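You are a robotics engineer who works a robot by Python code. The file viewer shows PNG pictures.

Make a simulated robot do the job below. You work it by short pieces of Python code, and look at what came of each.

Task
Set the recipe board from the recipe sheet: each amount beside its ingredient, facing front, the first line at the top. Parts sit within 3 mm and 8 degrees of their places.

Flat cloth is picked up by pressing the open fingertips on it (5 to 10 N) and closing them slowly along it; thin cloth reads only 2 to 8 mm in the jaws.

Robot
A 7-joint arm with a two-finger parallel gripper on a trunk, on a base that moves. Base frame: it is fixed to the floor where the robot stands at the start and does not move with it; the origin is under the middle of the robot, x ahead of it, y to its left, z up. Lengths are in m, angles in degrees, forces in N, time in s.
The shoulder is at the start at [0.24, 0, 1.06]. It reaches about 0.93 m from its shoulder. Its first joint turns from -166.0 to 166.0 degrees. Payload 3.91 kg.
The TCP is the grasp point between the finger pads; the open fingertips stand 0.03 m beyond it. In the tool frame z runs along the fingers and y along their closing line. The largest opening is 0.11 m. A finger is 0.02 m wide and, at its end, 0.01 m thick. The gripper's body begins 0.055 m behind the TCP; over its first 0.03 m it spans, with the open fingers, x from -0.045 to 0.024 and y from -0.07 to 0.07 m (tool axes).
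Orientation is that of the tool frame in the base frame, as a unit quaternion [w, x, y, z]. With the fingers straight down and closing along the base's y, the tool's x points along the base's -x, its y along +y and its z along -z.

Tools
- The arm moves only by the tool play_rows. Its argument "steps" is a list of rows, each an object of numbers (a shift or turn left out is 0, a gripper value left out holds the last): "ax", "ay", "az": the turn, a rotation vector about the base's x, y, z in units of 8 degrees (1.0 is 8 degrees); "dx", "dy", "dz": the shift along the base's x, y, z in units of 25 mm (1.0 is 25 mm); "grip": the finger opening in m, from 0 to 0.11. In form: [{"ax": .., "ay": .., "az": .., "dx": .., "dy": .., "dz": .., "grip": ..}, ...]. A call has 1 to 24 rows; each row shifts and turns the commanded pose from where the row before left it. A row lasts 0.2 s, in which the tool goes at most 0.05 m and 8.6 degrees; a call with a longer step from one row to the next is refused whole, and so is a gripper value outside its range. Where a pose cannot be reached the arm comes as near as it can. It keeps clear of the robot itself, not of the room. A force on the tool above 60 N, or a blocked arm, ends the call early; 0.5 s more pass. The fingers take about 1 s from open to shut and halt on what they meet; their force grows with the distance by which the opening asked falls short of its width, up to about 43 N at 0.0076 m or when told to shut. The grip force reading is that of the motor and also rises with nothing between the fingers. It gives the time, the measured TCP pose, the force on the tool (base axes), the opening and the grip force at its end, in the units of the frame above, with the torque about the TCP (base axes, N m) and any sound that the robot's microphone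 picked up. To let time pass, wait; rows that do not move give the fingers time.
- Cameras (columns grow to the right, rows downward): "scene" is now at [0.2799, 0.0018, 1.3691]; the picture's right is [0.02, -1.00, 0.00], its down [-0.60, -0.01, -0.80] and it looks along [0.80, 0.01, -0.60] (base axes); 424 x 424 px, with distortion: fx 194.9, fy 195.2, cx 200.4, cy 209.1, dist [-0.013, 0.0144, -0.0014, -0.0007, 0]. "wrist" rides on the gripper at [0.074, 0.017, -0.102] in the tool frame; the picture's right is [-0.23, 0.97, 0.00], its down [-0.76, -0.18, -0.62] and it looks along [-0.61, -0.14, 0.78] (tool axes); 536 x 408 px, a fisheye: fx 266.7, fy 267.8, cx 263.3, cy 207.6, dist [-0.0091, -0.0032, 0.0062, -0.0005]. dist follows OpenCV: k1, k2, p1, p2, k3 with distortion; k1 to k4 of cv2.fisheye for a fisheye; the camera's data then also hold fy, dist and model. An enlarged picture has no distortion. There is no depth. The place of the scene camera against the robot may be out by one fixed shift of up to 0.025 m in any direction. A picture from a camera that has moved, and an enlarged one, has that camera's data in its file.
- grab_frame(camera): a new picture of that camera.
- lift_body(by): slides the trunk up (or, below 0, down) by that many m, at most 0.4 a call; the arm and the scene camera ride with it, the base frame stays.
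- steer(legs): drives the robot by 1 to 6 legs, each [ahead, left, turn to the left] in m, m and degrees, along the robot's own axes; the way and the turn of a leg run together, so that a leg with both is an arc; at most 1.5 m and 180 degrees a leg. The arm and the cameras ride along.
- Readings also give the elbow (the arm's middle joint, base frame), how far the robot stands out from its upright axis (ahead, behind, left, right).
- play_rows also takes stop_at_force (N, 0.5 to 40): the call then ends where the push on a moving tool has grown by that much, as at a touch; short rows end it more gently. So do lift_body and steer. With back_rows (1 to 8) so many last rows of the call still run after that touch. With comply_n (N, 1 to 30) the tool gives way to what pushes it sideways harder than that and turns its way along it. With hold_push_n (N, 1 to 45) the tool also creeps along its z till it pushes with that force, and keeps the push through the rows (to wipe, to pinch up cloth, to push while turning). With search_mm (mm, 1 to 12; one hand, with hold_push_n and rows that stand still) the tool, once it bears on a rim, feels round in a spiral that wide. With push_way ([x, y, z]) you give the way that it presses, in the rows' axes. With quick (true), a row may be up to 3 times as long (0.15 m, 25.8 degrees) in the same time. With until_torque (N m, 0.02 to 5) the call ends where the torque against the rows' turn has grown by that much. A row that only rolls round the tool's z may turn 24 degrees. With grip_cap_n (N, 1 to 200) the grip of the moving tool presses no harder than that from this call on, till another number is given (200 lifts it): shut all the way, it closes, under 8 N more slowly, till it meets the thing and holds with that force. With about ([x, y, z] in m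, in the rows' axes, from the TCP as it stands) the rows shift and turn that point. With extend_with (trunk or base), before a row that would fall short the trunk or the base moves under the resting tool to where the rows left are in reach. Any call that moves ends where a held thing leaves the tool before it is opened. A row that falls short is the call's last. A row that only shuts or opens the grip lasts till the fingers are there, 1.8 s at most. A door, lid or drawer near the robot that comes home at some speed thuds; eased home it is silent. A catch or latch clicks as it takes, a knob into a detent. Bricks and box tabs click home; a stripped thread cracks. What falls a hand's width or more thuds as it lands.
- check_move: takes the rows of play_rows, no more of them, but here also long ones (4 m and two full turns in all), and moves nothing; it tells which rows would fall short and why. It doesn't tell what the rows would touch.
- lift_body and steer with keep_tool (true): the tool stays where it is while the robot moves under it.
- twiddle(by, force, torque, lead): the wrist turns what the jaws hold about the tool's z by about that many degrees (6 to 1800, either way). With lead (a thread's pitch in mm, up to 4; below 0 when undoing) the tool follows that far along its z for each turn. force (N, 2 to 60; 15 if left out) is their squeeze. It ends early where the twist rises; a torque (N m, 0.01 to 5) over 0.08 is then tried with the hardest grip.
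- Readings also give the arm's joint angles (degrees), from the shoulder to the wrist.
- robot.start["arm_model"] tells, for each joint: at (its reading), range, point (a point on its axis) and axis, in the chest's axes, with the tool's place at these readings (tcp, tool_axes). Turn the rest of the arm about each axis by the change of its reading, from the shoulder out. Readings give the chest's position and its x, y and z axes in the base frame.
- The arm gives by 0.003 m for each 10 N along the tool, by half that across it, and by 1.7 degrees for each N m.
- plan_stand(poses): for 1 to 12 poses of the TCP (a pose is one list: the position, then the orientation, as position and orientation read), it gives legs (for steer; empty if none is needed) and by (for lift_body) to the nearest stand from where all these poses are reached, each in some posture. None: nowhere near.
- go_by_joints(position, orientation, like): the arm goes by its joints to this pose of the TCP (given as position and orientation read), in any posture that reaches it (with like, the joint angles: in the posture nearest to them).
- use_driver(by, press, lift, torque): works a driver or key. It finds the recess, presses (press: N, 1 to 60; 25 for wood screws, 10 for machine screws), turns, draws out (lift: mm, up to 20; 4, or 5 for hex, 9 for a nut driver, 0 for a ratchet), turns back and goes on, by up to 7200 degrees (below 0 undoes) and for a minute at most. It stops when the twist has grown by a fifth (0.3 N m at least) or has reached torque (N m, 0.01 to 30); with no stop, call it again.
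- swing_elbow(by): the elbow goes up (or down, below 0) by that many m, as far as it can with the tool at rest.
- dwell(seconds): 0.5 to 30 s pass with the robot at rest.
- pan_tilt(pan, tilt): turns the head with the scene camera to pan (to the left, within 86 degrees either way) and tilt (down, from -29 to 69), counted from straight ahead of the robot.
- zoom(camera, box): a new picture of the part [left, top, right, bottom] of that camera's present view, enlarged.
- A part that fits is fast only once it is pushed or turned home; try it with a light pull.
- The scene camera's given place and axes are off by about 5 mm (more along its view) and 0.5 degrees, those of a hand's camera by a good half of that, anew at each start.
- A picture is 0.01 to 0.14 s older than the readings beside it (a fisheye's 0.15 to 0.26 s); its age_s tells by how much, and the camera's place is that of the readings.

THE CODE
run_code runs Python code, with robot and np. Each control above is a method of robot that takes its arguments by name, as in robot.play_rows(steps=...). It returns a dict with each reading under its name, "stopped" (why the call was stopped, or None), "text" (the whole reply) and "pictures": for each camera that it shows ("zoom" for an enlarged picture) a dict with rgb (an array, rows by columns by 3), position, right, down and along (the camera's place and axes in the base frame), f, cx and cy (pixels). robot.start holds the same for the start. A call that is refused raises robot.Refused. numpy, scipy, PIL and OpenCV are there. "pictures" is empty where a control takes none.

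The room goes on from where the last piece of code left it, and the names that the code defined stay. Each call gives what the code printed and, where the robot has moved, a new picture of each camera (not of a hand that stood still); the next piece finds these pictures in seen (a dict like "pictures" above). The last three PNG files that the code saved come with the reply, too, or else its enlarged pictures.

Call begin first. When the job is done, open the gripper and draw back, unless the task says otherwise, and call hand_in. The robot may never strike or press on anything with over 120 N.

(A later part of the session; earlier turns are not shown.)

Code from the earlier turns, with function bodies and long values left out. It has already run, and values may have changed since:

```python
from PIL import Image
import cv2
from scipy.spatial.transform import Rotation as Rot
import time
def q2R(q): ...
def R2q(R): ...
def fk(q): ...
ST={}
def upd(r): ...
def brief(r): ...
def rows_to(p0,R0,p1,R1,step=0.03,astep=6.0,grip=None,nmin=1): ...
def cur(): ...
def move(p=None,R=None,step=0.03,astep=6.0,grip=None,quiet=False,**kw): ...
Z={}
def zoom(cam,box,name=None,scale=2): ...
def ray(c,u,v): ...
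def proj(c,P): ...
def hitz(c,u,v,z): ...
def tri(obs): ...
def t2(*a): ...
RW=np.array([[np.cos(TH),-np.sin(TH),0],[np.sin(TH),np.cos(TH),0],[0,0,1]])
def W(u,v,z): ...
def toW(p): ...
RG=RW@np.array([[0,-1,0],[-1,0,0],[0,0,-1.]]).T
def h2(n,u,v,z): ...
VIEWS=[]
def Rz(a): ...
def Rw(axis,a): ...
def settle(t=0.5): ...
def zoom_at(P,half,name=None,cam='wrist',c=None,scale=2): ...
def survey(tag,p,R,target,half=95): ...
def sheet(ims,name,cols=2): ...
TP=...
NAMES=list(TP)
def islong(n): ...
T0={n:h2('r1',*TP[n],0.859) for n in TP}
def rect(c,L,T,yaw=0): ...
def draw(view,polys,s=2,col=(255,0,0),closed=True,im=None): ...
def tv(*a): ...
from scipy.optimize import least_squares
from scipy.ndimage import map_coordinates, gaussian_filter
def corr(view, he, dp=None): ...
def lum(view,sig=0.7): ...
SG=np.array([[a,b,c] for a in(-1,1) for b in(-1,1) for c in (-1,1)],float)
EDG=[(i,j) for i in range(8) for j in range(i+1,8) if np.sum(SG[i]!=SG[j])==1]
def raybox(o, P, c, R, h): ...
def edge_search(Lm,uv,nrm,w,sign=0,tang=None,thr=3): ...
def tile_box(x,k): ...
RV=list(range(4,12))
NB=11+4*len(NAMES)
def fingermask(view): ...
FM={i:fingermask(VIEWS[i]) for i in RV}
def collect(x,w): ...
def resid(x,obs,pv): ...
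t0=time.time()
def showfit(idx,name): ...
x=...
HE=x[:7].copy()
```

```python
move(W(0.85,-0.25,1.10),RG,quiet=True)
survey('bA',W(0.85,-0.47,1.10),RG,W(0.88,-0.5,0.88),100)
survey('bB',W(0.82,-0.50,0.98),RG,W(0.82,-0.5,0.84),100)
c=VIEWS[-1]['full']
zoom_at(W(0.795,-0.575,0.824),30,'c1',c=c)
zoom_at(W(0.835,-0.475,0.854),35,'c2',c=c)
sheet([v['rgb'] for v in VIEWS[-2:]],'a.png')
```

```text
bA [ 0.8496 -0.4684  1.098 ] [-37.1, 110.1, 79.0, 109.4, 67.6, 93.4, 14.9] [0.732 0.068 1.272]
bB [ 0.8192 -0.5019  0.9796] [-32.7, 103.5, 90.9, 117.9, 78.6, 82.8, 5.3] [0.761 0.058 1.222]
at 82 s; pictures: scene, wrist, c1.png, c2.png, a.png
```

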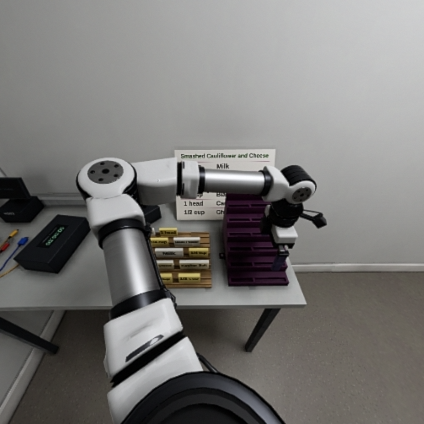

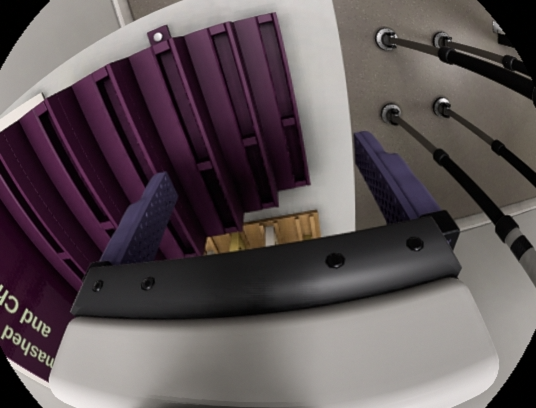

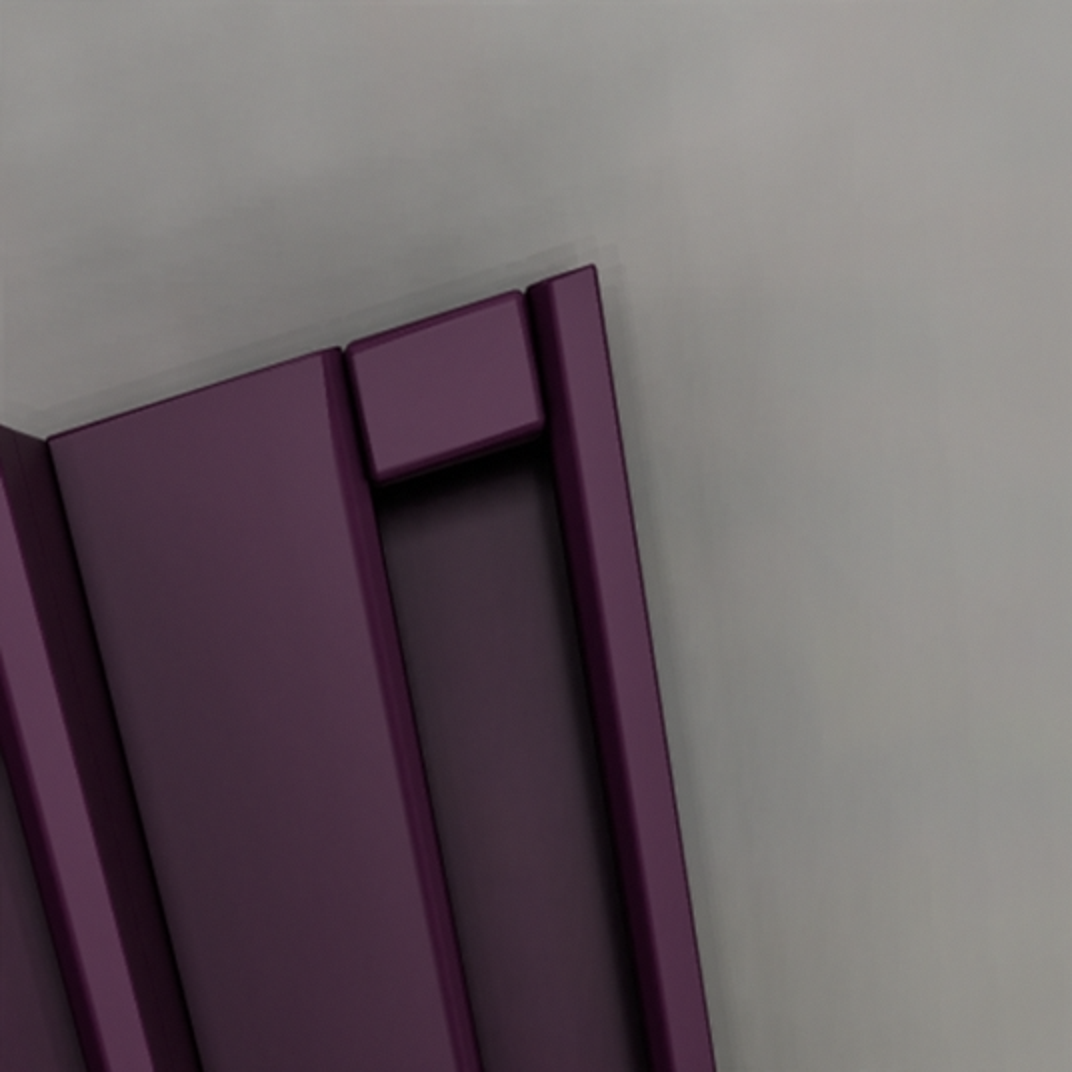

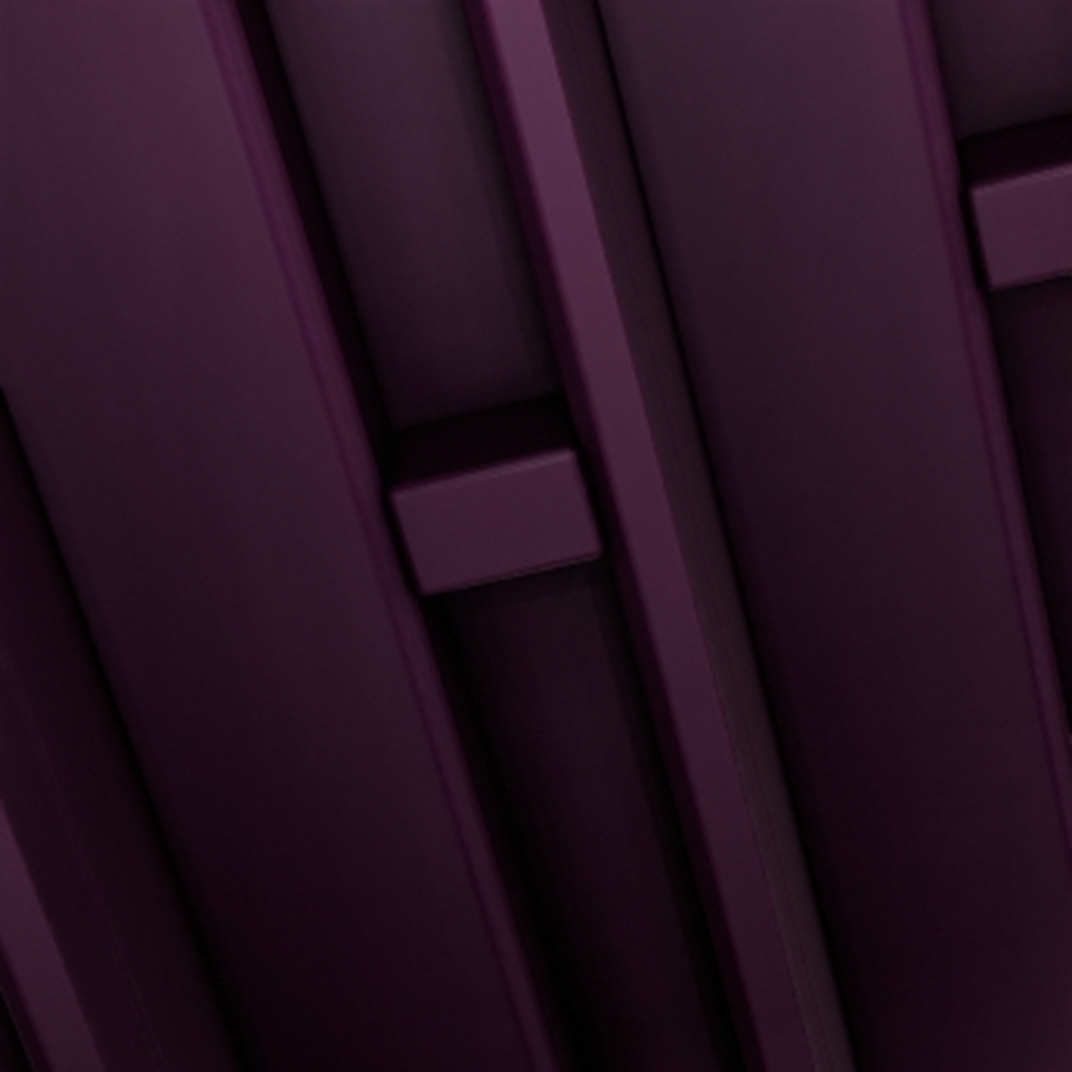

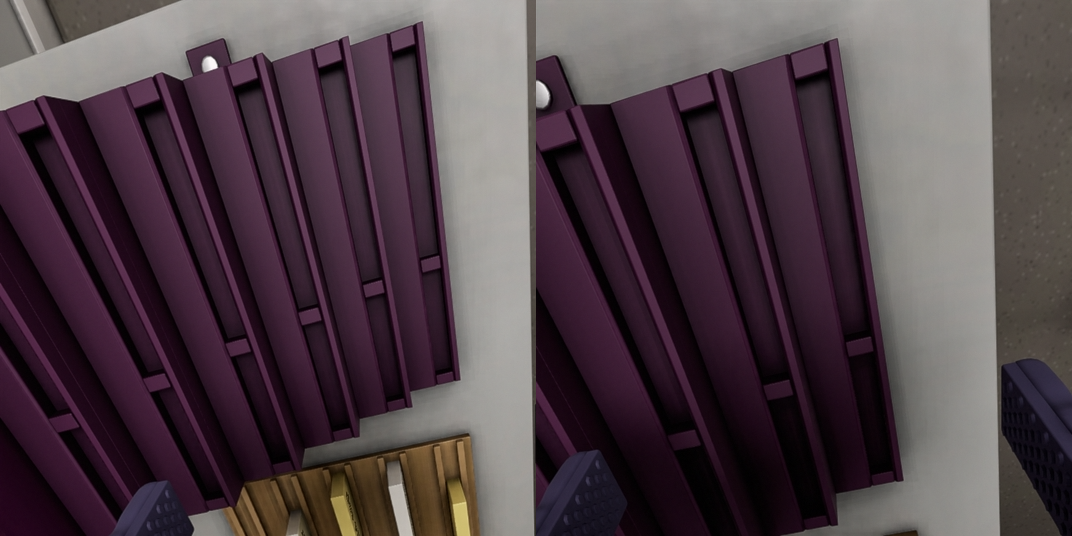

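```python
offs={0:(0,0),1:(536,0),2:(0,536),3:(536,536),12:(0,0),13:(536,0)}
def tv(*a):
    P,e=tri([(corr(VIEWS[i],HE),u-offs[i][0],v-offs[i][1]) for i,u,v in a]); return toW(P).round(4),np.round(e,4)
print('board FR top', tv((0,400,87),(1,616,155),(2,113,934),(3,584,989),(12,423,22),(13,837,38)))
print('board FL top', tv((0,431,396),(1,941,62),(2,108,609),(3,581,718),(12,460,380),(13,902,480)))
for nm,a in dict(d0=[(0,404,291),(1,799,126),(2,127,774),(3,597,856),(12,431,264),(13,860,346)],
  d1=[(0,350,318),(1,815,209),(2,184,791),(3,646,872),(12,374,289),(13,778,390)],
  d2=[(0,292,350),(1,830,291),(2,248,808),(3,702,890),(12,310,316),(13,684,439)],
  d3=[(0,229,383),(1,846,374),(2,321,829),(3,765,912),(12,238,347)],
  d4=[(0,155,420),(1,861,455),(2,404,854),(3,836,936),(12,158,382)],
  d5=[(2,501,881),(12,63,423)]).items(): print(nm,tv(*a))
def h2c(n,u,v,z): return toW(hitz(corr(Z[n],HE),(u+.5)/2-.5,(v+.5)/2-.5,z))
zz=0.8255
for p in [(596,264),(551,280),(525,290),(343,349),(323,352),(48,438),(374,485),(546,428)]: print(p,h2c('c1',*p,zz).round(4))
for p in [(389,490),(574,448),(422,597),(603,553)]: print(p,h2c('c2',*p,zz+0.03).round(4))
```

```text
board FR top (array([ 0.7857, -0.588 ,  0.8261]), array([0.0011, 0.001 , 0.0011, 0.002 , 0.0001, 0.0004]))
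board FL top (array([ 0.7841, -0.3931,  0.8255]), array([0.0012, 0.0012, 0.0017, 0.0008, 0.0006, 0.0009]))
d0 (array([ 0.7957, -0.4759,  0.8254]), array([0.001 , 0.0015, 0.0012, 0.0011, 0.0004, 0.0005]))
d1 (array([ 0.8356, -0.4755,  0.8549]), array([0.0006, 0.0014, 0.001 , 0.001 , 0.0003, 0.0003]))
d2 (array([ 0.8756, -0.4749,  0.8839]), array([0.0013, 0.0015, 0.001 , 0.0009, 0.0007, 0.0007]))
d3 (array([ 0.9152, -0.4745,  0.9154]), array([0.0016, 0.0016, 0.0008, 0.0008, 0.0012]))
d4 (array([ 0.9553, -0.4743,  0.9447]), array([0.0004, 0.0011, 0.0005, 0.0006, 0.001 ]))
d5 (array([ 0.9966, -0.4742,  0.9725]), array([0.0005, 0.0005]))
(596, 264) [ 0.7853 -0.5884  0.8255]
(551, 280) [ 0.7885 -0.5883  0.8255]
(525, 290) [ 0.7903 -0.5882  0.8255]
(343, 349) [ 0.8033 -0.588   0.8255]
(323, 352) [ 0.8047 -0.5882  0.8255]
(48, 438) [ 0.8248 -0.5881  0.8255]
(374, 485) [ 0.8029 -0.5805  0.8255]
(546, 428) [ 0.7903 -0.5808  0.8255]
(389, 490) [ 0.8417 -0.4798  0.8555]
(574, 448) [ 0.8294 -0.4799  0.8555]
(422, 597) [ 0.8416 -0.4721  0.8555]
(603, 553) [ 0.8293 -0.4725  0.8555]
at 82 s; pictures: none, as the robot has not moved
```

```python
def logl(view,sig=0.7):
    if '_G' not in view:
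        view['_G']=60*np.log(gaussian_filter(view['rgb'].astype(float)@np.array([.4,.25,.35]),sig)+6)
    return view['_G']
# board params: u0,v0,z0,yaw,pitch,rise,a1,b1,d1,d2,b2,Wd,s1,s2,a2
BP=np.array([0.7853,-0.5882,0.8253,np.radians(0.44),0.04,0.03,0.0033,0.0075,0.1085,0.1158,0.1875,0.1955,0.0055,0.0173,0.0193])
def board_samples():
    S=[]  # k, ia(param idx or -1 / const), type
    for k in range(6):
        for t in np.linspace(0.015,0.18,14):
            S.append((k,'u',None,t,-1 if k==0 else 1,'front'))   # sign along +u
            S.append((k,'u',6,t,-1,'a1'))
        for t in (0.0085,0.0115,0.0145):
            S.append((k,'v',7,t,-1,'b1')); S.append((k,'v',8,t,1,'d1')); S.append((k,'v',9,t,-1,'d2')); S.append((k,'v',10,t,1,'b2'))
        for t in (0.009,0.014,0.023,0.028,0.033):
            S.append((k,'v',None,t,0,'R')); S.append((k,'v',11,t,0,'L'))
        for t in (0.1112,0.113):
            S.append((k,'u',12,t,1,'s1')); S.append((k,'u',13,t,-1,'s2'))
    return S
BS=board_samples()
BS_k=np.array([s[0] for s in BS]); BS_u=np.array([s[1]=='u' for s in BS]); BS_i=np.array([-1 if s[2] is None else s[2] for s in BS]); BS_t=np.array([s[3] for s in BS]); BS_s=np.array([s[4] for s in BS],float); BS_n=np.array([s[5] for s in BS])
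def bframe(B): return RW@B[:3], RW@Rot.from_euler('z',B[3]).as_matrix()
def bpts(B):
    val=np.r_[B,0][BS_i]
    loc=np.c_[np.where(BS_u,val,BS_t)+BS_k*B[4],np.where(BS_u,BS_t,val),BS_k*B[5]]
    o,R=bframe(B); return o+loc@R.T
def bboxes(B):
    o,R=bframe(B); out=[]
    for k in range(6):
        lo=np.array([k*B[4],0,-0.02]); hi=np.array([6*B[4],B[11],k*B[5]]); out.append((o+R@((lo+hi)/2),R,(hi-lo)/2))
    lo=np.array([6*B[4],0,-0.02]); hi=np.array([6*B[4]+0.008,B[11],0.25]); out.append((o+R@((lo+hi)/2),R,(hi-lo)/2))
    return out
def bmask(view):
    if '_M' not in view:
        rgb=gaussian_filter(view['rgb'].astype(float),(1.5,1.5,0))
        m=(rgb[...,2]>rgb[...,0]*1.12+3)
        m=cv2.morphologyEx(m.astype(np.uint8),cv2.MORPH_OPEN,np.ones((3,3),np.uint8))
        view['_M']=cv2.dilate(m,np.ones((15,15),np.uint8))>0
    return view['_M']
def tool_of(view):
    # tool pose from the nominal camera pose in the picture's data
    Rc=np.array([view['right'],view['down'],view['along']]).T
    U,_,Vt=np.linalg.svd(Rc); R=U@Vt@RCT.T
    return np.array(view['position'])-R@PCT,R
Rs=[];Ps=[]
for v in VIEWS:
    Rt=q2R(v['q']); Rs.append(Rt.T@np.array([v['right'],v['down'],v['along']]).T); Ps.append(Rt.T@(v['position']-v['tcp']))
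RCT=Rot.from_matrix(Rs).mean().as_matrix(); PCT=np.mean(Ps,0); print(PCT,np.std(Ps,0),RCT.round(4))
def bcollect(view,c,B,w,extra=()):
    P=bpts(B); o,R=bframe(B); uv=proj(c,P)
    nd=np.where(BS_u[:,None],R[:,0],R[:,1]); td=np.where(BS_u[:,None],R[:,1],R[:,0])
    t=proj(c,P+td*1e-3)-uv; t/=np.linalg.norm(t,axis=1)[:,None]; nr=np.c_[-t[:,1],t[:,0]]
    dn=np.sum((proj(c,P+nd*1e-3)-uv)*nr,1); nr*=np.sign(dn)[:,None]
    H,Wd=view['rgb'].shape[:2]
    ok=(uv>8).all(1)&(uv[:,0]<Wd-9)&(uv[:,1]<H-9)&((P-c['position'])@c['along']>0.03)&(np.abs(dn)>0.5)
    for bc,Rb,h in bboxes(B): ok&=raybox(c['position'],P+[0,0,0.0008],bc,Rb,h)>1
    for bc,Rb,h in extra: ok&=raybox(c['position'],P,bc,Rb,h)>1
    pt,Rt=tool_of(view)
    ok&=raybox(c['position'],P,pt+Rt@np.array([-0.005,0,-0.09]),Rt,np.array([0.034,0.075,0.038]))>1
    cl=(c['position']-o)@R
    sg=BS_s.copy(); sg[BS_n=='R']=-1; sg[BS_n=='L']=1
    if cl[1]<0: ok&=BS_n!='R'
    if cl[1]>B[11]: ok&=BS_n!='L'
    ok&=~((BS_n=='front')&(BS_k==0)&(cl[0]<0))
    ok&=~((BS_n=='front')&(BS_k>0)&(cl[0]>BS_k*B[4]-0.01))
    ui=np.clip(uv.astype(int),0,[Wd-1,H-1]); ok&=~bmask(view)[ui[:,1],ui[:,0]]
    idx=np.where(ok)[0]
    if len(idx)==0: return idx,np.zeros((0,2)),np.zeros((0,2)),np.zeros(0)
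    d,g,gm=edge_search(logl(view),uv[idx],nr[idx],w,sg[idx],thr=2.5)
    return idx[g],(uv[idx]+d[:,None]*nr[idx])[g],nr[idx][g],np.abs(dn[idx][g])
BV=[0,1,2,3,12,13]
y=np.r_[BP,np.zeros(6*len(BV))]; nb=len(BP)
def bres(y,obs):
    P=bpts(y[:nb]); out=[]
    for n,(idx,uv,nr,_) in enumerate(obs):
        out.append(np.sum((proj(corr(VIEWS[BV[n]],HE,y[nb+6*n:nb+6*n+6]),P[idx])-uv)*nr,1))
    return np.r_[np.concatenate(out),(y[nb:].reshape(-1,6)/np.array([1,1,1,.5,.5,.5])/2e-3).ravel(),(y[:nb]-BP)/0.02]
for w in (6,4,3,2):
    obs=[bcollect(VIEWS[i],corr(VIEWS[i],HE,y[nb+6*n:nb+6*n+6]),y[:nb],w) for n,i in enumerate(BV)]
    s=least_squares(bres,y,args=(obs,),loss='soft_l1',f_scale=0.4,x_scale='jac',max_nfev=30); y=s.x
    print(w,len(s.fun),np.median(np.abs(s.fun)),(y[:nb]*1000).round(2))
print((y[nb:].reshape(-1,6)*np.r_[1e3,1e3,1e3,57.3,57.3,57.3]).round(2))
ims=[]
for n in (0,1,2,5):
    v=VIEWS[BV[n]]; im=np.clip(v['rgb']*1.8,0,255).astype(np.uint8); c=corr(v,HE,y[nb+6*n:nb+6*n+6])
    for p in proj(c,bpts(y[:nb])[obs[n][0]]): cv2.circle(im,tuple(np.round(p*16).astype(int)),12,(0,255,0),-1,cv2.LINE_AA,4)
    ims.append(im)
sheet(ims,'a.png')
```

```text
[ 0.07417833  0.01748889 -0.10167324] [0.00071804 0.00089689 0.00074665] [[-2.270e-01 -7.617e-01 -6.069e-01]
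 [ 9.739e-01 -1.774e-01 -1.416e-01]
 [ 2.000e-04 -6.232e-01  7.820e-01]]
6 1454 0.12098689751854166 [ 785.19 -588.36  823.92    7.95   39.92   30.06    3.59    7.96  109.
  116.85  187.96  196.39    5.05   17.5    19.3 ]
4 1427 0.1042616968939227 [ 785.09 -588.43  823.74    7.7    39.99   30.03    3.64    7.98  109.11
  116.95  188.11  196.5     5.13   17.59   19.3 ]
3 1442 0.1005849684929235 [ 785.08 -588.49  823.64    7.73   40.     30.03    3.65    7.98  109.13
  116.98  188.15  196.42    5.14   17.6    19.3 ]
2 1437 0.10272874537385047 [ 785.07 -588.51  823.61    7.73   40.01   30.03    3.65    7.99  109.14
  117.    188.18  196.36    5.14   17.6    19.3 ]
[[-0.99 -0.4  -0.05 -0.02  0.01  0.02]
 [ 0.67 -1.44 -0.34  0.    0.    0.02]
 [ 1.   -0.08  0.73  0.02 -0.    0.09]
 [ 0.14  0.57  0.19  0.01 -0.02 -0.01]
 [ 0.89  0.71 -0.23 -0.01  0.01 -0.06]
 [ 0.27  0.12 -0.21 -0.03  0.01 -0.02]]
at 82 s; pictures: a.png
```

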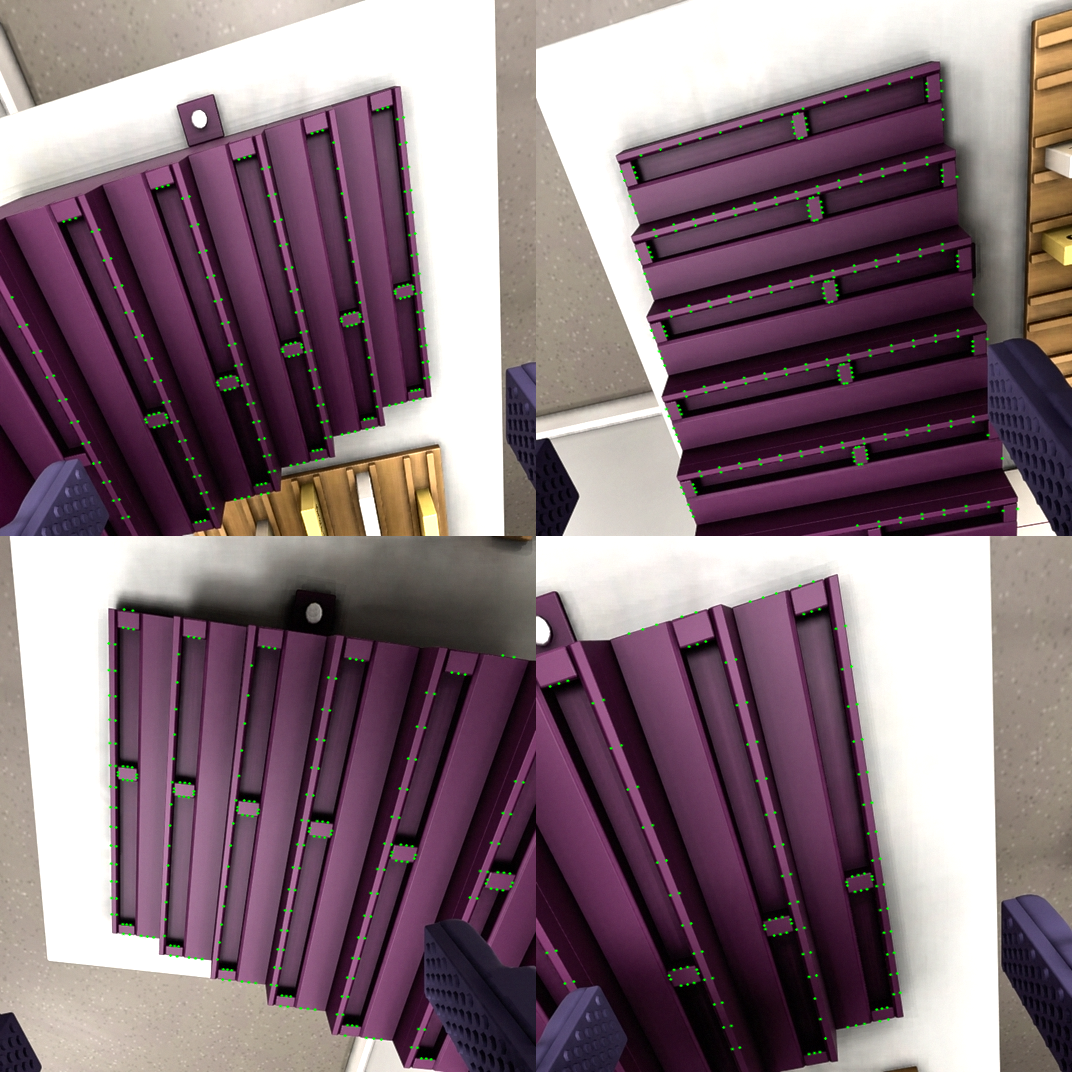

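```python
BP=y[:nb].copy()
def locate(views,extra=(),ws=(6,3,2),verbose=False,d0=None):
    # world shift + small turn of the camera so that the board model fits
    if isinstance(views,dict): views=[views]
    d=np.zeros(6) if d0 is None else d0.copy(); P=bpts(BP); base=[corr(v,HE) for v in views]
    def cam(b,d):
        c=dict(b); R=Rot.from_rotvec(d[3:]).as_matrix(); c['position']=b['position']+d[:3]
        for k in('right','down','along'): c[k]=R@b[k]
        return c
    for w in ws:
        obs=[bcollect(v,cam(b,d),BP,w*max(1,v['f']/550),extra) for v,b in zip(views,base)]
        def res(d):
            return np.concatenate([np.sum((proj(cam(b,d),P[o[0]])-o[1])*o[2],1)/max(1,b['f']/550) for b,o in zip(base,obs)]+[d[:3]/0.004,d[3:]/0.0015])
        s=least_squares(res,d,loss='soft_l1',f_scale=0.3,x_scale=1e-3); d=s.x
    cov=np.linalg.inv(s.jac.T@s.jac)*0.3**2
    if verbose: print('  n',len(s.fun)-6,'med',np.median(np.abs(s.fun)).round(2),'d(mm,W)',(toW(d[:3])*1e3).round(2),'rot',np.degrees(toW(d[3:])).round(2),'sd',(np.sqrt(np.diag(cov))[:3]*1e3).round(2))
    return d,[cam(b,d) for b in base],obs
def wshift(du=0,dv=0,dz=0,n=1,**kw):
    d=W(du,dv,dz)/n/0.025
    return upd(robot.play_rows(steps=[dict(dx=float(d[0]),dy=float(d[1]),dz=float(d[2]))]*n,**kw))
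cum=np.zeros(3)
for dd in [(0,0,0),(0.001,0,0),(0,0.001,0),(-0.001,0,0),(0,-0.001,0),(0,0,0.02),(0,0,-0.02),(0,0.0004,0),(0,0.0004,0),(0,-0.0008,0)]:
    wshift(*dd); settle(); cum+=dd
    z=zoom('wrist',[130,0,330,200])
    d,cs,_=locate(z)
    pt,Rt=tool_of(z)
    print(dd,'read',((toW(ST['position'])-cum)*1e3).round(1),'cam',((toW(pt)-cum)*1e3).round(1),'vis',((toW(pt+d[:3])-cum)*1e3).round(2),np.degrees(toW(Rot.from_matrix(Rt@RG.T).as_rotvec())).round(2),np.degrees(toW(d[3:])).round(2))
```

```text
(0, 0, 0) read [ 819.2 -501.9  979.6] cam [ 818.8 -501.4  980.3] vis [ 818.59 -501.39  980.54] [-0.18 -0.15  0.06] [ 0.05 -0.02  0.03]
(0.001, 0, 0) read [ 820.6 -502.2  981.1] cam [ 819.2 -500.3  980.9] vis [ 819.5  -501.67  980.34] [-0.23 -0.09  0.22] [ 0.14 -0.05 -0.08]
(0, 0.001, 0) read [ 819.5 -501.1  981.2] cam [ 820.6 -500.6  981.3] vis [ 819.5  -500.94  980.87] [-0.14 -0.17  0.15] [ 0.02 -0.01 -0.03]
(-0.001, 0, 0) read [ 820.5 -501.1  981.2] cam [ 821.6 -500.6  981.3] vis [ 820.53 -500.95  980.88] [-0.14 -0.17  0.16] [ 0.02 -0.   -0.03]
(0, -0.001, 0) read [ 820.5 -500.1  981.2] cam [ 821.6 -499.6  981.3] vis [ 820.52 -500.03  980.9 ] [-0.14 -0.17  0.16] [ 0.03 -0.01 -0.03]
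(0, 0, 0.02) read [ 821.4 -500.2  981.6] cam [ 821.  -499.9  980.9] vis [ 821.22 -500.15  980.82] [-0.14 -0.08  0.09] [ 0.02 -0.02  0.03]
(0, 0, -0.02) read [ 820.1 -500.2  980.4] cam [ 818.6 -500.2  981.5] vis [ 819.76 -499.99  980.22] [-0.09 -0.11  0.09] [-0.   -0.02  0.03]
(0, 0.0004, 0) read [ 821.2 -501.1  980.8] cam [ 820.8 -499.7  981.7] vis [ 819.74 -500.36  980.42] [-0.22 -0.22  0.15] [ 0.09 -0.01 -0.03]
(0, 0.0004, 0) read [ 821.1 -500.8  981.8] cam [ 821.  -500.7  981.2] vis [ 820.25 -500.7   981.77] [-0.13 -0.18  0.07] [ 0.01 -0.    0.04]
(0, -0.0008, 0) read [ 819.9 -502.3  981.8] cam [ 821.  -500.1  982.2] vis [ 820.2  -500.84  981.71] [-0.16 -0.22  0.07] [0.02 0.01 0.04]
at 92 s; pictures: scene, wrist, 138_zoom.png, 141_zoom.png, 144_zoom.png
```

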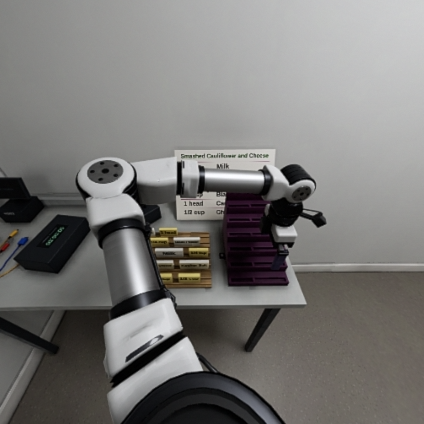

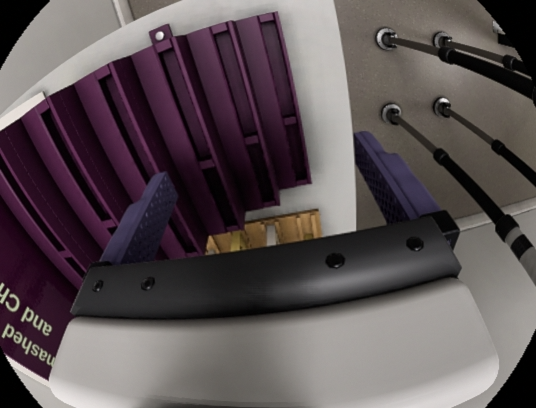

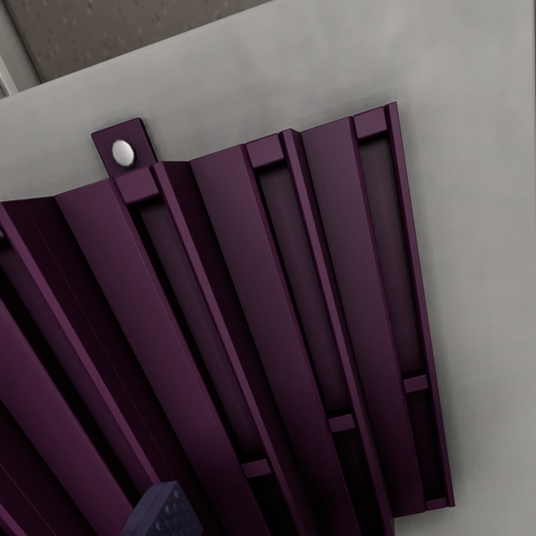

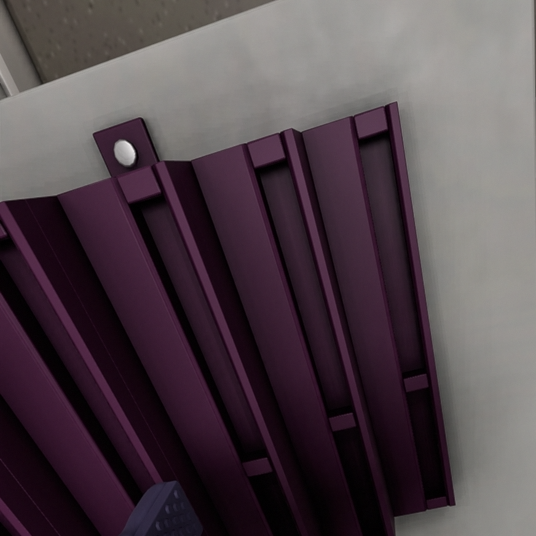

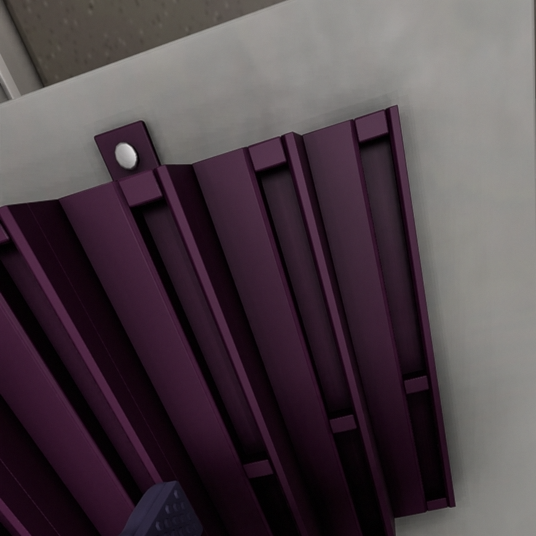

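```python
move(W(0.80,-0.52,1.12),RG,quiet=True,grip=0.012)
Rm=Rw([0,1,0],0)@Rz(-90-25)@RG
r=move(W(0.76,-0.52,1.22),Rm,grip=0.012); settle(1)
r=upd(robot.pan_tilt(pan=-30,tilt=25))
c=robot.grab_frame(camera='scene')['pictures']['scene']
p,R=cur(); z=zoom_at(p+R@[0,0,-0.05],65,'hand2',cam='scene',c=c)
print(ST['joint angles'], R.T@(c['position']-p))
```

```text
pos [0.8715, -0.298, 1.2198] q [-0.001, 0.084, 0.996, -0.002] F [-0.2, 0.2, -0.1] T [0.0, -0.03, -0.02] gap 0.0118 gf 0.0 stopped None
   ! joints allow a turn about the tool's z of: [60.0, -290.0]
[-26.6, 111.5, 59.7, 107.5, 58.5, 109.5, 112.5] [ 0.3293395   0.01758447 -0.25154335]
at 100 s; pictures: scene, wrist, hand2.png
```

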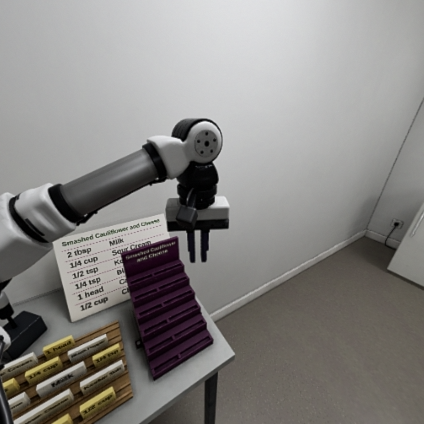

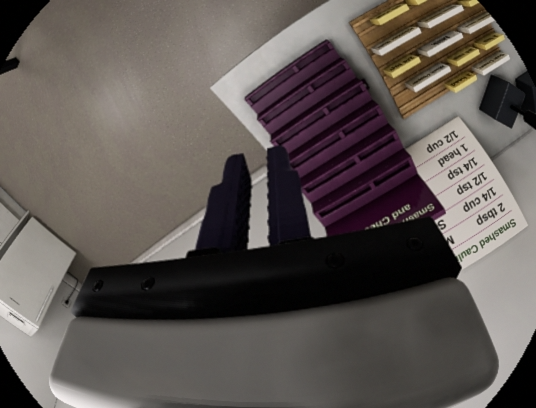

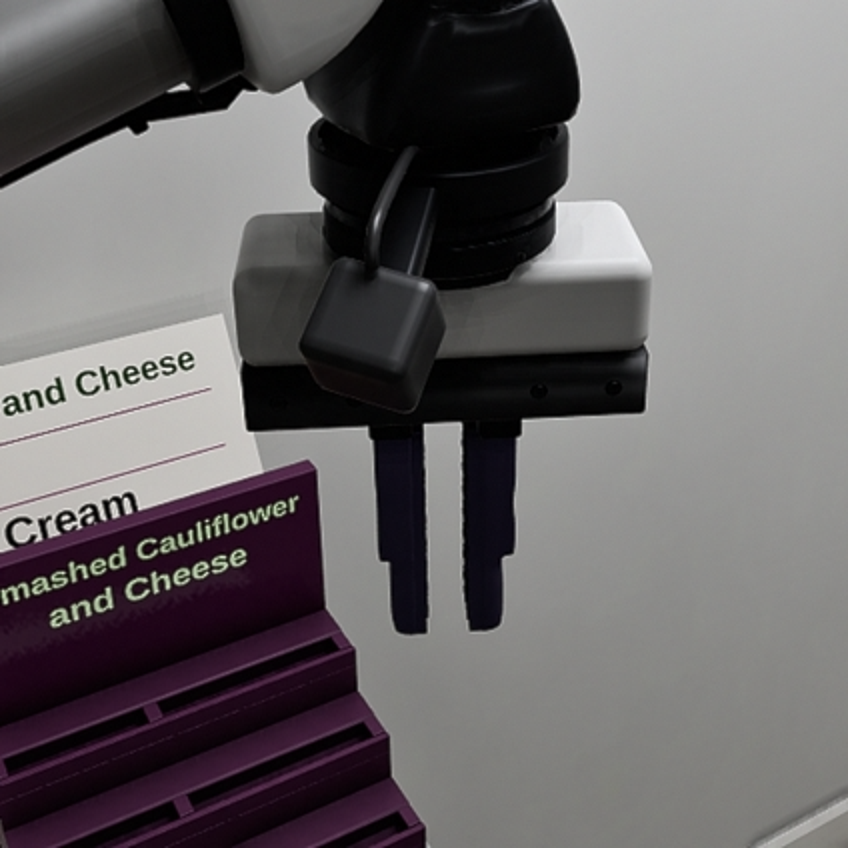

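```python
zb=zoom('scene',[105,245,245,385],'b2',scale=1)
def scene_cam(b,d):
    c=dict(b); R=Rot.from_rotvec(d[3:]).as_matrix(); c['position']=b['position']+d[:3]
    for k in('right','down','along'): c[k]=R@b[k]
    return c
# scene-camera offset from hand-picked points of known place (tile top centres and board corners)
pts=[(Z['r1'],TP[n],W(*x[11+4*k:13+4*k],x[7])) for k,n in enumerate(NAMES)]
o,Rb=bframe(BP)
pts+=[(Z['b1'],(690,803),o),(Z['b1'],(641,255),o+Rb@[0.2,0,0.15]),(Z['b1'],(432,783),o+Rb@[0.0114,0.113,0]),(Z['b1'],(402,243),o+Rb@[0.2114,0.113,0.15])]
def rs(d): return np.concatenate([proj(scene_cam(c,d),P)[0]-((np.array(uv)+.5)/2-.5) for c,uv,P in pts])
s=least_squares(rs,np.zeros(6)); SD=s.x; print(toW(SD[:3]).round(4),np.degrees(toW(SD[3:])).round(2),np.abs(s.fun).max())
c=scene_cam(Z['hand2'],SD); p,R=cur()
def ontool(u,v,xx):
    o_,d=ray(c,(u+.5)/2-.5,(v+.5)/2-.5); ol=R.T@(o_-p); dl=R.T@d; return (ol+dl*(xx-ol[0])/dl[0]).round(4)
for nm,uv,xx in [('tipL in',(428,632),.01),('tipR in',(468,630),.01),('tipL out',(392,628),.01),('tipR out',(503,622),.01),('stepL',(379,560),.01),('stepR',(515,553),.01),('mountL',(369,436),.01),('mountR',(521,434),.01),('railL',(246,431),.02),('railR',(645,411),.02),('railLtop',(241,367),.02),('railRtop',(649,349),.02),('whiteL',(233,280),.02),('whiteR',(652,270),.02),('ringL',(308,160),0),('ringR',(569,145),0)]:
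    print(nm,ontool(*uv,xx))
cb=scene_cam(Z['b1'],SD)
for uv in [(672,40),(240,42),(616,203),(226,206)]:
    o_,d=ray(cb,(uv[0]+.5)/2-.5,(uv[1]+.5)/2-.5); ol=(o_-o)@Rb; dl=d@Rb; print(uv,(ol+dl*(0.24-ol[0])/dl[0]).round(4))
cr=scene_cam(Z['r1'],SD)
for uv in [(720,574),(720,621),(806,655),(806,661)]:
    o_,d=ray(cr,(uv[0]+.5)/2-.5,(uv[1]+.5)/2-.5); ol=toW(o_); dl=toW(d); print(uv,(ol+dl*(0.791-ol[0])/dl[0]).round(4))
```

```text
[ 0.0044  0.0004 -0.011 ] [0.53 0.25 0.5 ] 0.6952116228005707
tipL in [0.01   0.0072 0.0338]
tipR in [ 0.01   -0.0056  0.034 ]
tipL out [0.01   0.0186 0.0313]
tipR out [ 0.01   -0.0168  0.0316]
stepL [0.01   0.0217 0.0044]
stepR [ 0.01   -0.0204  0.0047]
mountL [ 0.01    0.023  -0.0406]
mountR [ 0.01   -0.0217 -0.0387]
railL [ 0.02    0.0571 -0.0506]
railR [ 0.02   -0.056  -0.0507]
railLtop [ 0.02    0.0568 -0.0711]
railRtop [ 0.02   -0.056  -0.0709]
whiteL [ 0.02    0.0568 -0.0973]
whiteR [ 0.02   -0.0554 -0.0952]
ringL [ 0.      0.0361 -0.1228]
ringR [ 0.     -0.035  -0.1246]
(672, 40) [ 0.24   -0.0004  0.2457]
(240, 42) [0.24   0.1964 0.2466]
(616, 203) [ 2.400e-01 -2.000e-04  1.498e-01]
(226, 206) [0.24   0.1951 0.1499]
(720, 574) [ 0.791  -0.2976  0.8534]
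(720, 621) [ 0.791  -0.2972  0.813 ]
(806, 655) [ 0.791  -0.3359  0.7815]
(806, 661) [ 0.791  -0.3361  0.7757]
at 100 s; pictures: b2.png
```

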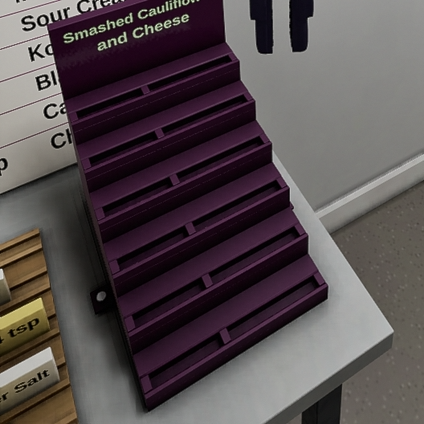

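```python
RG2=Rz(0.44)@RG
TIL={n:np.r_[x[11+4*k:13+4*k],x[7]] for k,n in enumerate(NAMES)}
INRACK=set(NAMES)
TT=0.0116; TH_=0.044
def tlen(n): return 0.0992 if islong(n) else 0.0692
upd(robot.pan_tilt(pan=-8,tilt=48))
move(W(0.80,-0.45,1.10),RG2,grip=0.03,quiet=True)
n='1/2 cup'; t=TIL[n]
move(W(t[0],t[1],1.0),RG2,quiet=True)
r=move(W(t[0],t[1],0.90),RG2,step=0.02); settle()
c=robot.grab_frame(camera='wrist')['pictures']['wrist']
z=zoom_at(W(*t),85,c=c); cz=corr(z,HE)
pt,Rt=tool_of(z)
im=draw(cz,[rect(TIL[m],tlen(m),TT,0.44) for m in INRACK])
fing=[[toW(pt+Rt@[a,s*ST['finger_gap']/2,b]) for a,b in [(-.01,0),(-.01,.03),(.01,.03),(.01,0)]] for s in(-1,1)]
im=draw(cz,fing,col=(0,255,0),im=im)
Image.fromarray(im).save('a.png'); print(toW(ST['position']),ST['joint angles'],toW(ST['elbow']))
```

```text
pos [0.8395, -0.04, 0.9] q [-0.004, 0.797, -0.603, 0.0] F [-0.7, 0.5, 0.1] T [0.01, -0.01, 0.0] gap 0.0296 gf 0.0 stopped None
   ! joints allow a turn about the tool's z of: [140.0, -200.0]
[ 0.79787197 -0.26409206  0.9002    ] [-71.8, 90.5, 97.5, 130.6, 95.0, 84.0, 30.5] [0.58239854 0.02396427 1.1485    ]
at 110 s; pictures: scene, wrist, a.png
```

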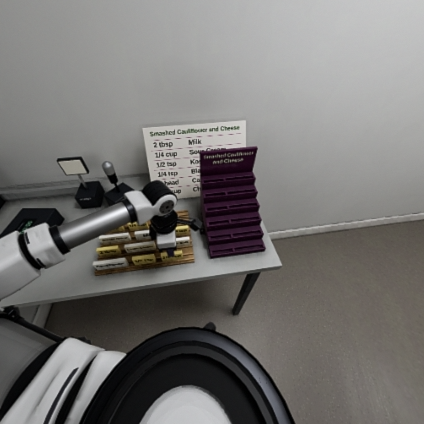

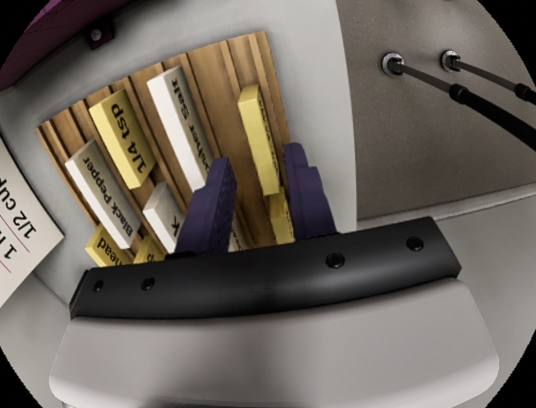

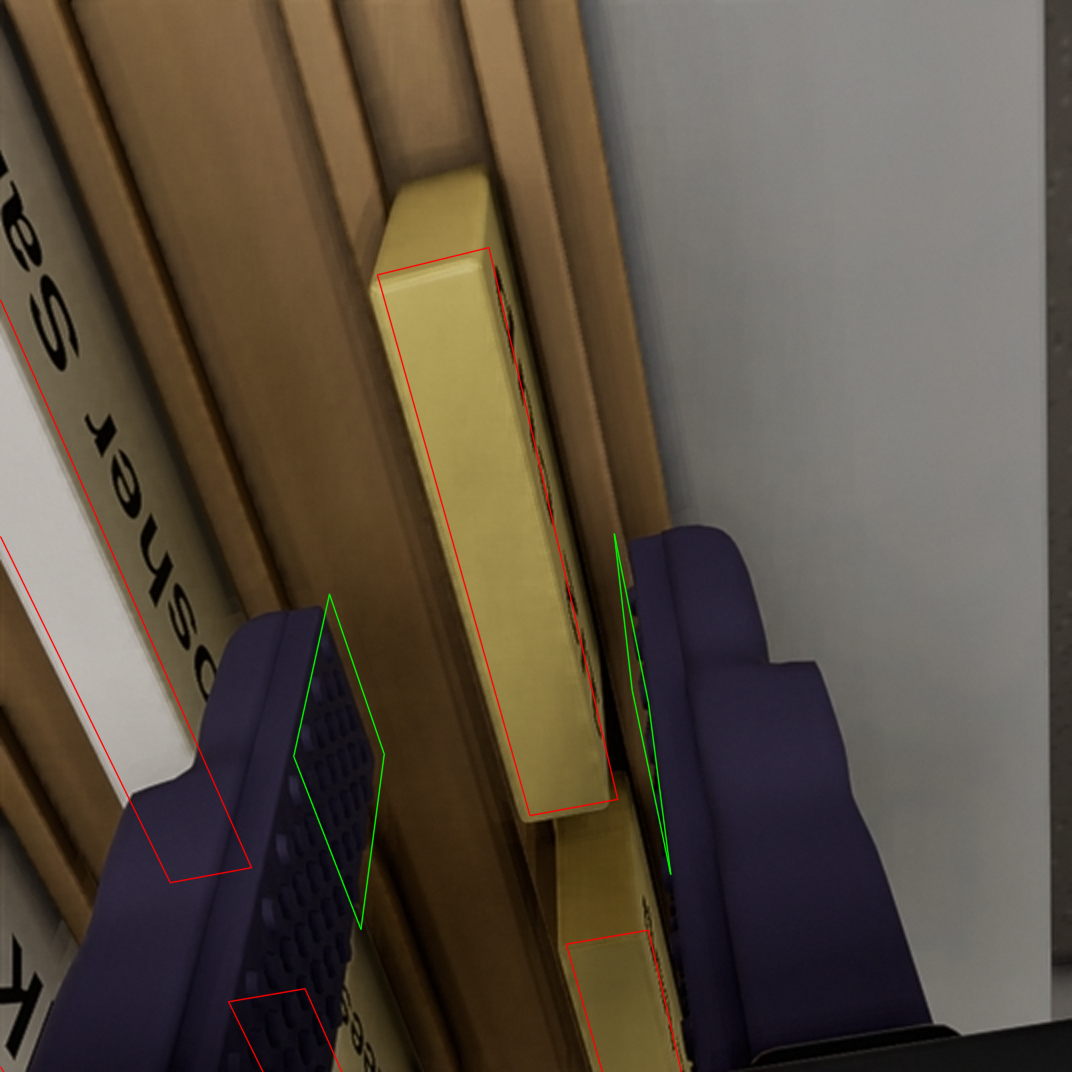

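```python
def finger_boxes(pt,Rt,gap,m=0.002):
    out=[(pt+Rt@np.array([-0.005,0,-0.09]),Rt,np.array([0.031,0.06,0.037]))]
    for s in(-1,1):
        out.append((pt+Rt@np.array([0,s*(gap/2+0.006),0.016]),Rt,np.array([0.01+m,0.006+m/2,0.015+m])))
        out.append((pt+Rt@np.array([0,s*(gap/2+0.008),-0.025]),Rt,np.array([0.012+m,0.008+m/2,0.029+m])))
    return out
def box_obs(view,c,bc,R,h,w,occ=(),behind=(),bottom=False,tmin=0.0,thr=5,L=None,nl=14):
    o=c['position']; ol=(o-bc)@R; loc=[];dirs=[]
    for a,b in EDG:
        ax=np.where(SG[a]==SG[b])[0]
        if 2 in ax and SG[a][2]<0 and not bottom: continue
        vis=[ol[m]*SG[a][m]>h[m] for m in ax]
        if vis[0]==vis[1]: continue
        Ln=np.linalg.norm((SG[a]-SG[b])*h)
        ts=np.linspace(.06,.94,nl) if Ln>0.05 else np.linspace(.25,.75,6) if 2 in ax else np.linspace(max(tmin,.1),.88,6)
        for t in ts: loc.append(SG[a]*(1-t)+SG[b]*t); dirs.append((SG[b]-SG[a])/2)
    loc=np.array(loc);dirs=np.array(dirs)
    P=bc+(loc*h)@R.T; uv=proj(c,P); t=proj(c,P+dirs@R.T*1e-3)-uv; ln=np.linalg.norm(t,axis=1); t/=ln[:,None]; nr=np.c_[-t[:,1],t[:,0]]
    nr*=np.sign(np.sum((uv-proj(c,bc))*nr,1))[:,None]
    H,Wd=view['rgb'].shape[:2]
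    ok=(uv>8).all(1)&(uv[:,0]<Wd-9)&(uv[:,1]<H-9)&(ln>0.3)
    for c2,R2,h2_ in occ: ok&=raybox(o,P,c2,R2,h2_)>1
    for c2,R2,h2_ in behind: ok&=~np.isfinite(raybox(o,P,c2,R2,h2_+0.001))
    if not ok.any(): return loc[ok],uv[ok],nr[ok]
    d,g,_=edge_search(lum(view) if L is None else L,uv[ok],nr[ok],w,-np.ones(ok.sum()),thr=thr)
    return loc[ok][g],(uv[ok]+d[:,None]*nr[ok])[g],nr[ok][g]
RT0=RW@Rz(0.44)
def rack_box(n,H=0.044): return W(*TIL[n])-[0,0,H/2],RT0,np.array([TT/2,tlen(n)/2,H/2])
def locate_rack(z,n,verbose=True):
    # shift of the camera (world) from the tiles in the rack
    b=corr(z,HE); pt,Rt=tool_of(z); d=np.zeros(3)
    near=[m for m in INRACK if np.linalg.norm(TIL[m]-TIL[n])<0.12]
    for w in (10,6,3):
        c=dict(b); c['position']=b['position']+d
        occ=finger_boxes(pt+d,Rt,ST['finger_gap'])
        ob=[(m,box_obs(z,c,*rack_box(m,0.028),w,occ,[rack_box(k) for k in INRACK if k!=m],tmin=.4)) for m in near]
        def res(d):
            c=dict(b); c['position']=b['position']+d; out=[]
            for m,(loc,uv,nr) in ob:
                bc,R,h=rack_box(m,0.028)
                if len(loc): out.append(np.sum((proj(c,bc+(loc*h)@R.T)-uv)*nr,1)*(1 if m==n else 0.5))
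            return np.concatenate(out+[d/0.001])
        s=least_squares(res,d,loss='soft_l1',f_scale=0.7,x_scale=1e-3); d=s.x
    if verbose: print('  rack fit n',len(s.fun)-3,'med',np.median(np.abs(s.fun)).round(2),'d',(toW(d)*1e3).round(1))
    return pt+d,Rt
def rot_rows(R0,R1,n=1):
    rv=np.degrees(Rot.from_matrix(R1@R0.T).as_rotvec())/8/n
    return dict(ax=float(rv[0]),ay=float(rv[1]),az=float(rv[2]))
def rel(p0,R0,p1,R1,step=0.01,astep=3,nmin=1,tail=0,**kw):
    rows=rows_to(p0,R0,p1,R1,step,astep,nmin=nmin)+[{}]*tail
    return upd(robot.play_rows(steps=rows,**kw))
pv,Rv=locate_rack(z,n); print(toW(pv)-t)
r=rel(pv,Rv,W(t[0],t[1],t[2]+0.03-0.017),RG2,step=0.008,stop_at_force=5); brief(r); settle()
z=zoom_at(W(*t),100); pv,Rv=locate_rack(z,n); print(toW(pv)-t, np.degrees(toW(Rot.from_matrix(Rv@RG2.T).as_rotvec())))
```

```text
rack fit n 33 med 0.08 d [-1.3 -1.3  0.1]
[ 0.00022948 -0.00181336  0.04868449]
pos [0.8382, -0.0383, 0.8632] q [-0.001, 0.799, -0.601, 0.0] F [-0.6, -1.1, 0.0] T [0.0, -0.01, 0.04] gap 0.0296 gf 0.0 stopped None
   ! joints allow a turn about the tool's z of: [140.0, -210.0]
  rack fit n 23 med 0.1 d [-0.4 -0.2  0. ]
[-0.00054697  0.00062739  0.01136145] [-0.05452599 -0.09404441  0.03327521]
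at 112 s; pictures: scene, wrist, 165_zoom.png
```

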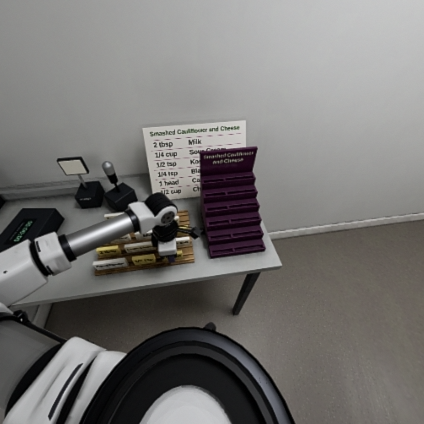

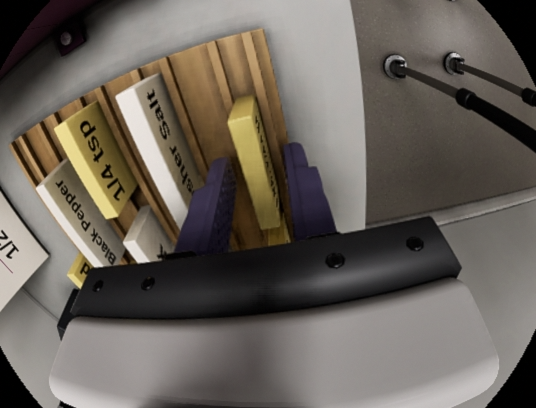

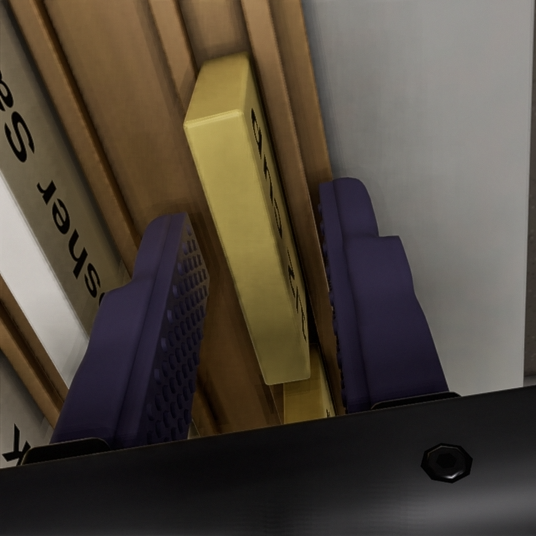

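```python
G_pre=(pv.copy(),Rv.copy())
r=upd(robot.play_rows(steps=[dict(grip=0.0)],grip_cap_n=25)); brief(r); r=settle(); brief(r)
z0=zoom_at(W(*t),100)
r=wshift(0,0,0.02,n=4,stop_at_force=8); brief(r)
r=wshift(0,0,0.06,n=3); r=settle(); brief(r)
INRACK.discard(n)
HB=[180,55,340,215+20]
z1=zoom('wrist',[170,70,340,240],'inhand')
```

```text
pos [0.8381, -0.0383, 0.8634] q [0.0, 0.799, -0.601, 0.0] F [-1.0, -0.1, 0.1] T [-0.03, 0.01, 0.01] gap 0.0107 gf 25.0 stopped None
   ! mean force: [-0.07, 0.15, 0.08]
   ! joints allow a turn about the tool's z of: [140.0, -210.0]
pos [0.8382, -0.0383, 0.8634] q [0.0, 0.799, -0.601, 0.0] F [0.4, 0.2, -0.2] T [-0.02, -0.02, 0.03] gap 0.0107 gf 24.8 stopped None
   ! mean force: [0.2, 0.1, -0.29]
pos [0.8376, -0.0377, 0.8824] q [0.0, 0.799, -0.601, 0.0] F [-0.3, 0.0, 0.1] T [0.01, 0.01, -0.02] gap 0.0107 gf 25.5 stopped None
   ! joints allow a turn about the tool's z of: [140.0, -210.0]
pos [0.8371, -0.0368, 0.9456] q [0.0, 0.799, -0.601, -0.001] F [-0.1, 0.1, -0.3] T [-0.02, 0.01, 0.02] gap 0.0107 gf 25.5 stopped None
   ! mean force: [0.06, 0.01, -0.37]
at 117 s; pictures: scene, wrist, inhand.png
```

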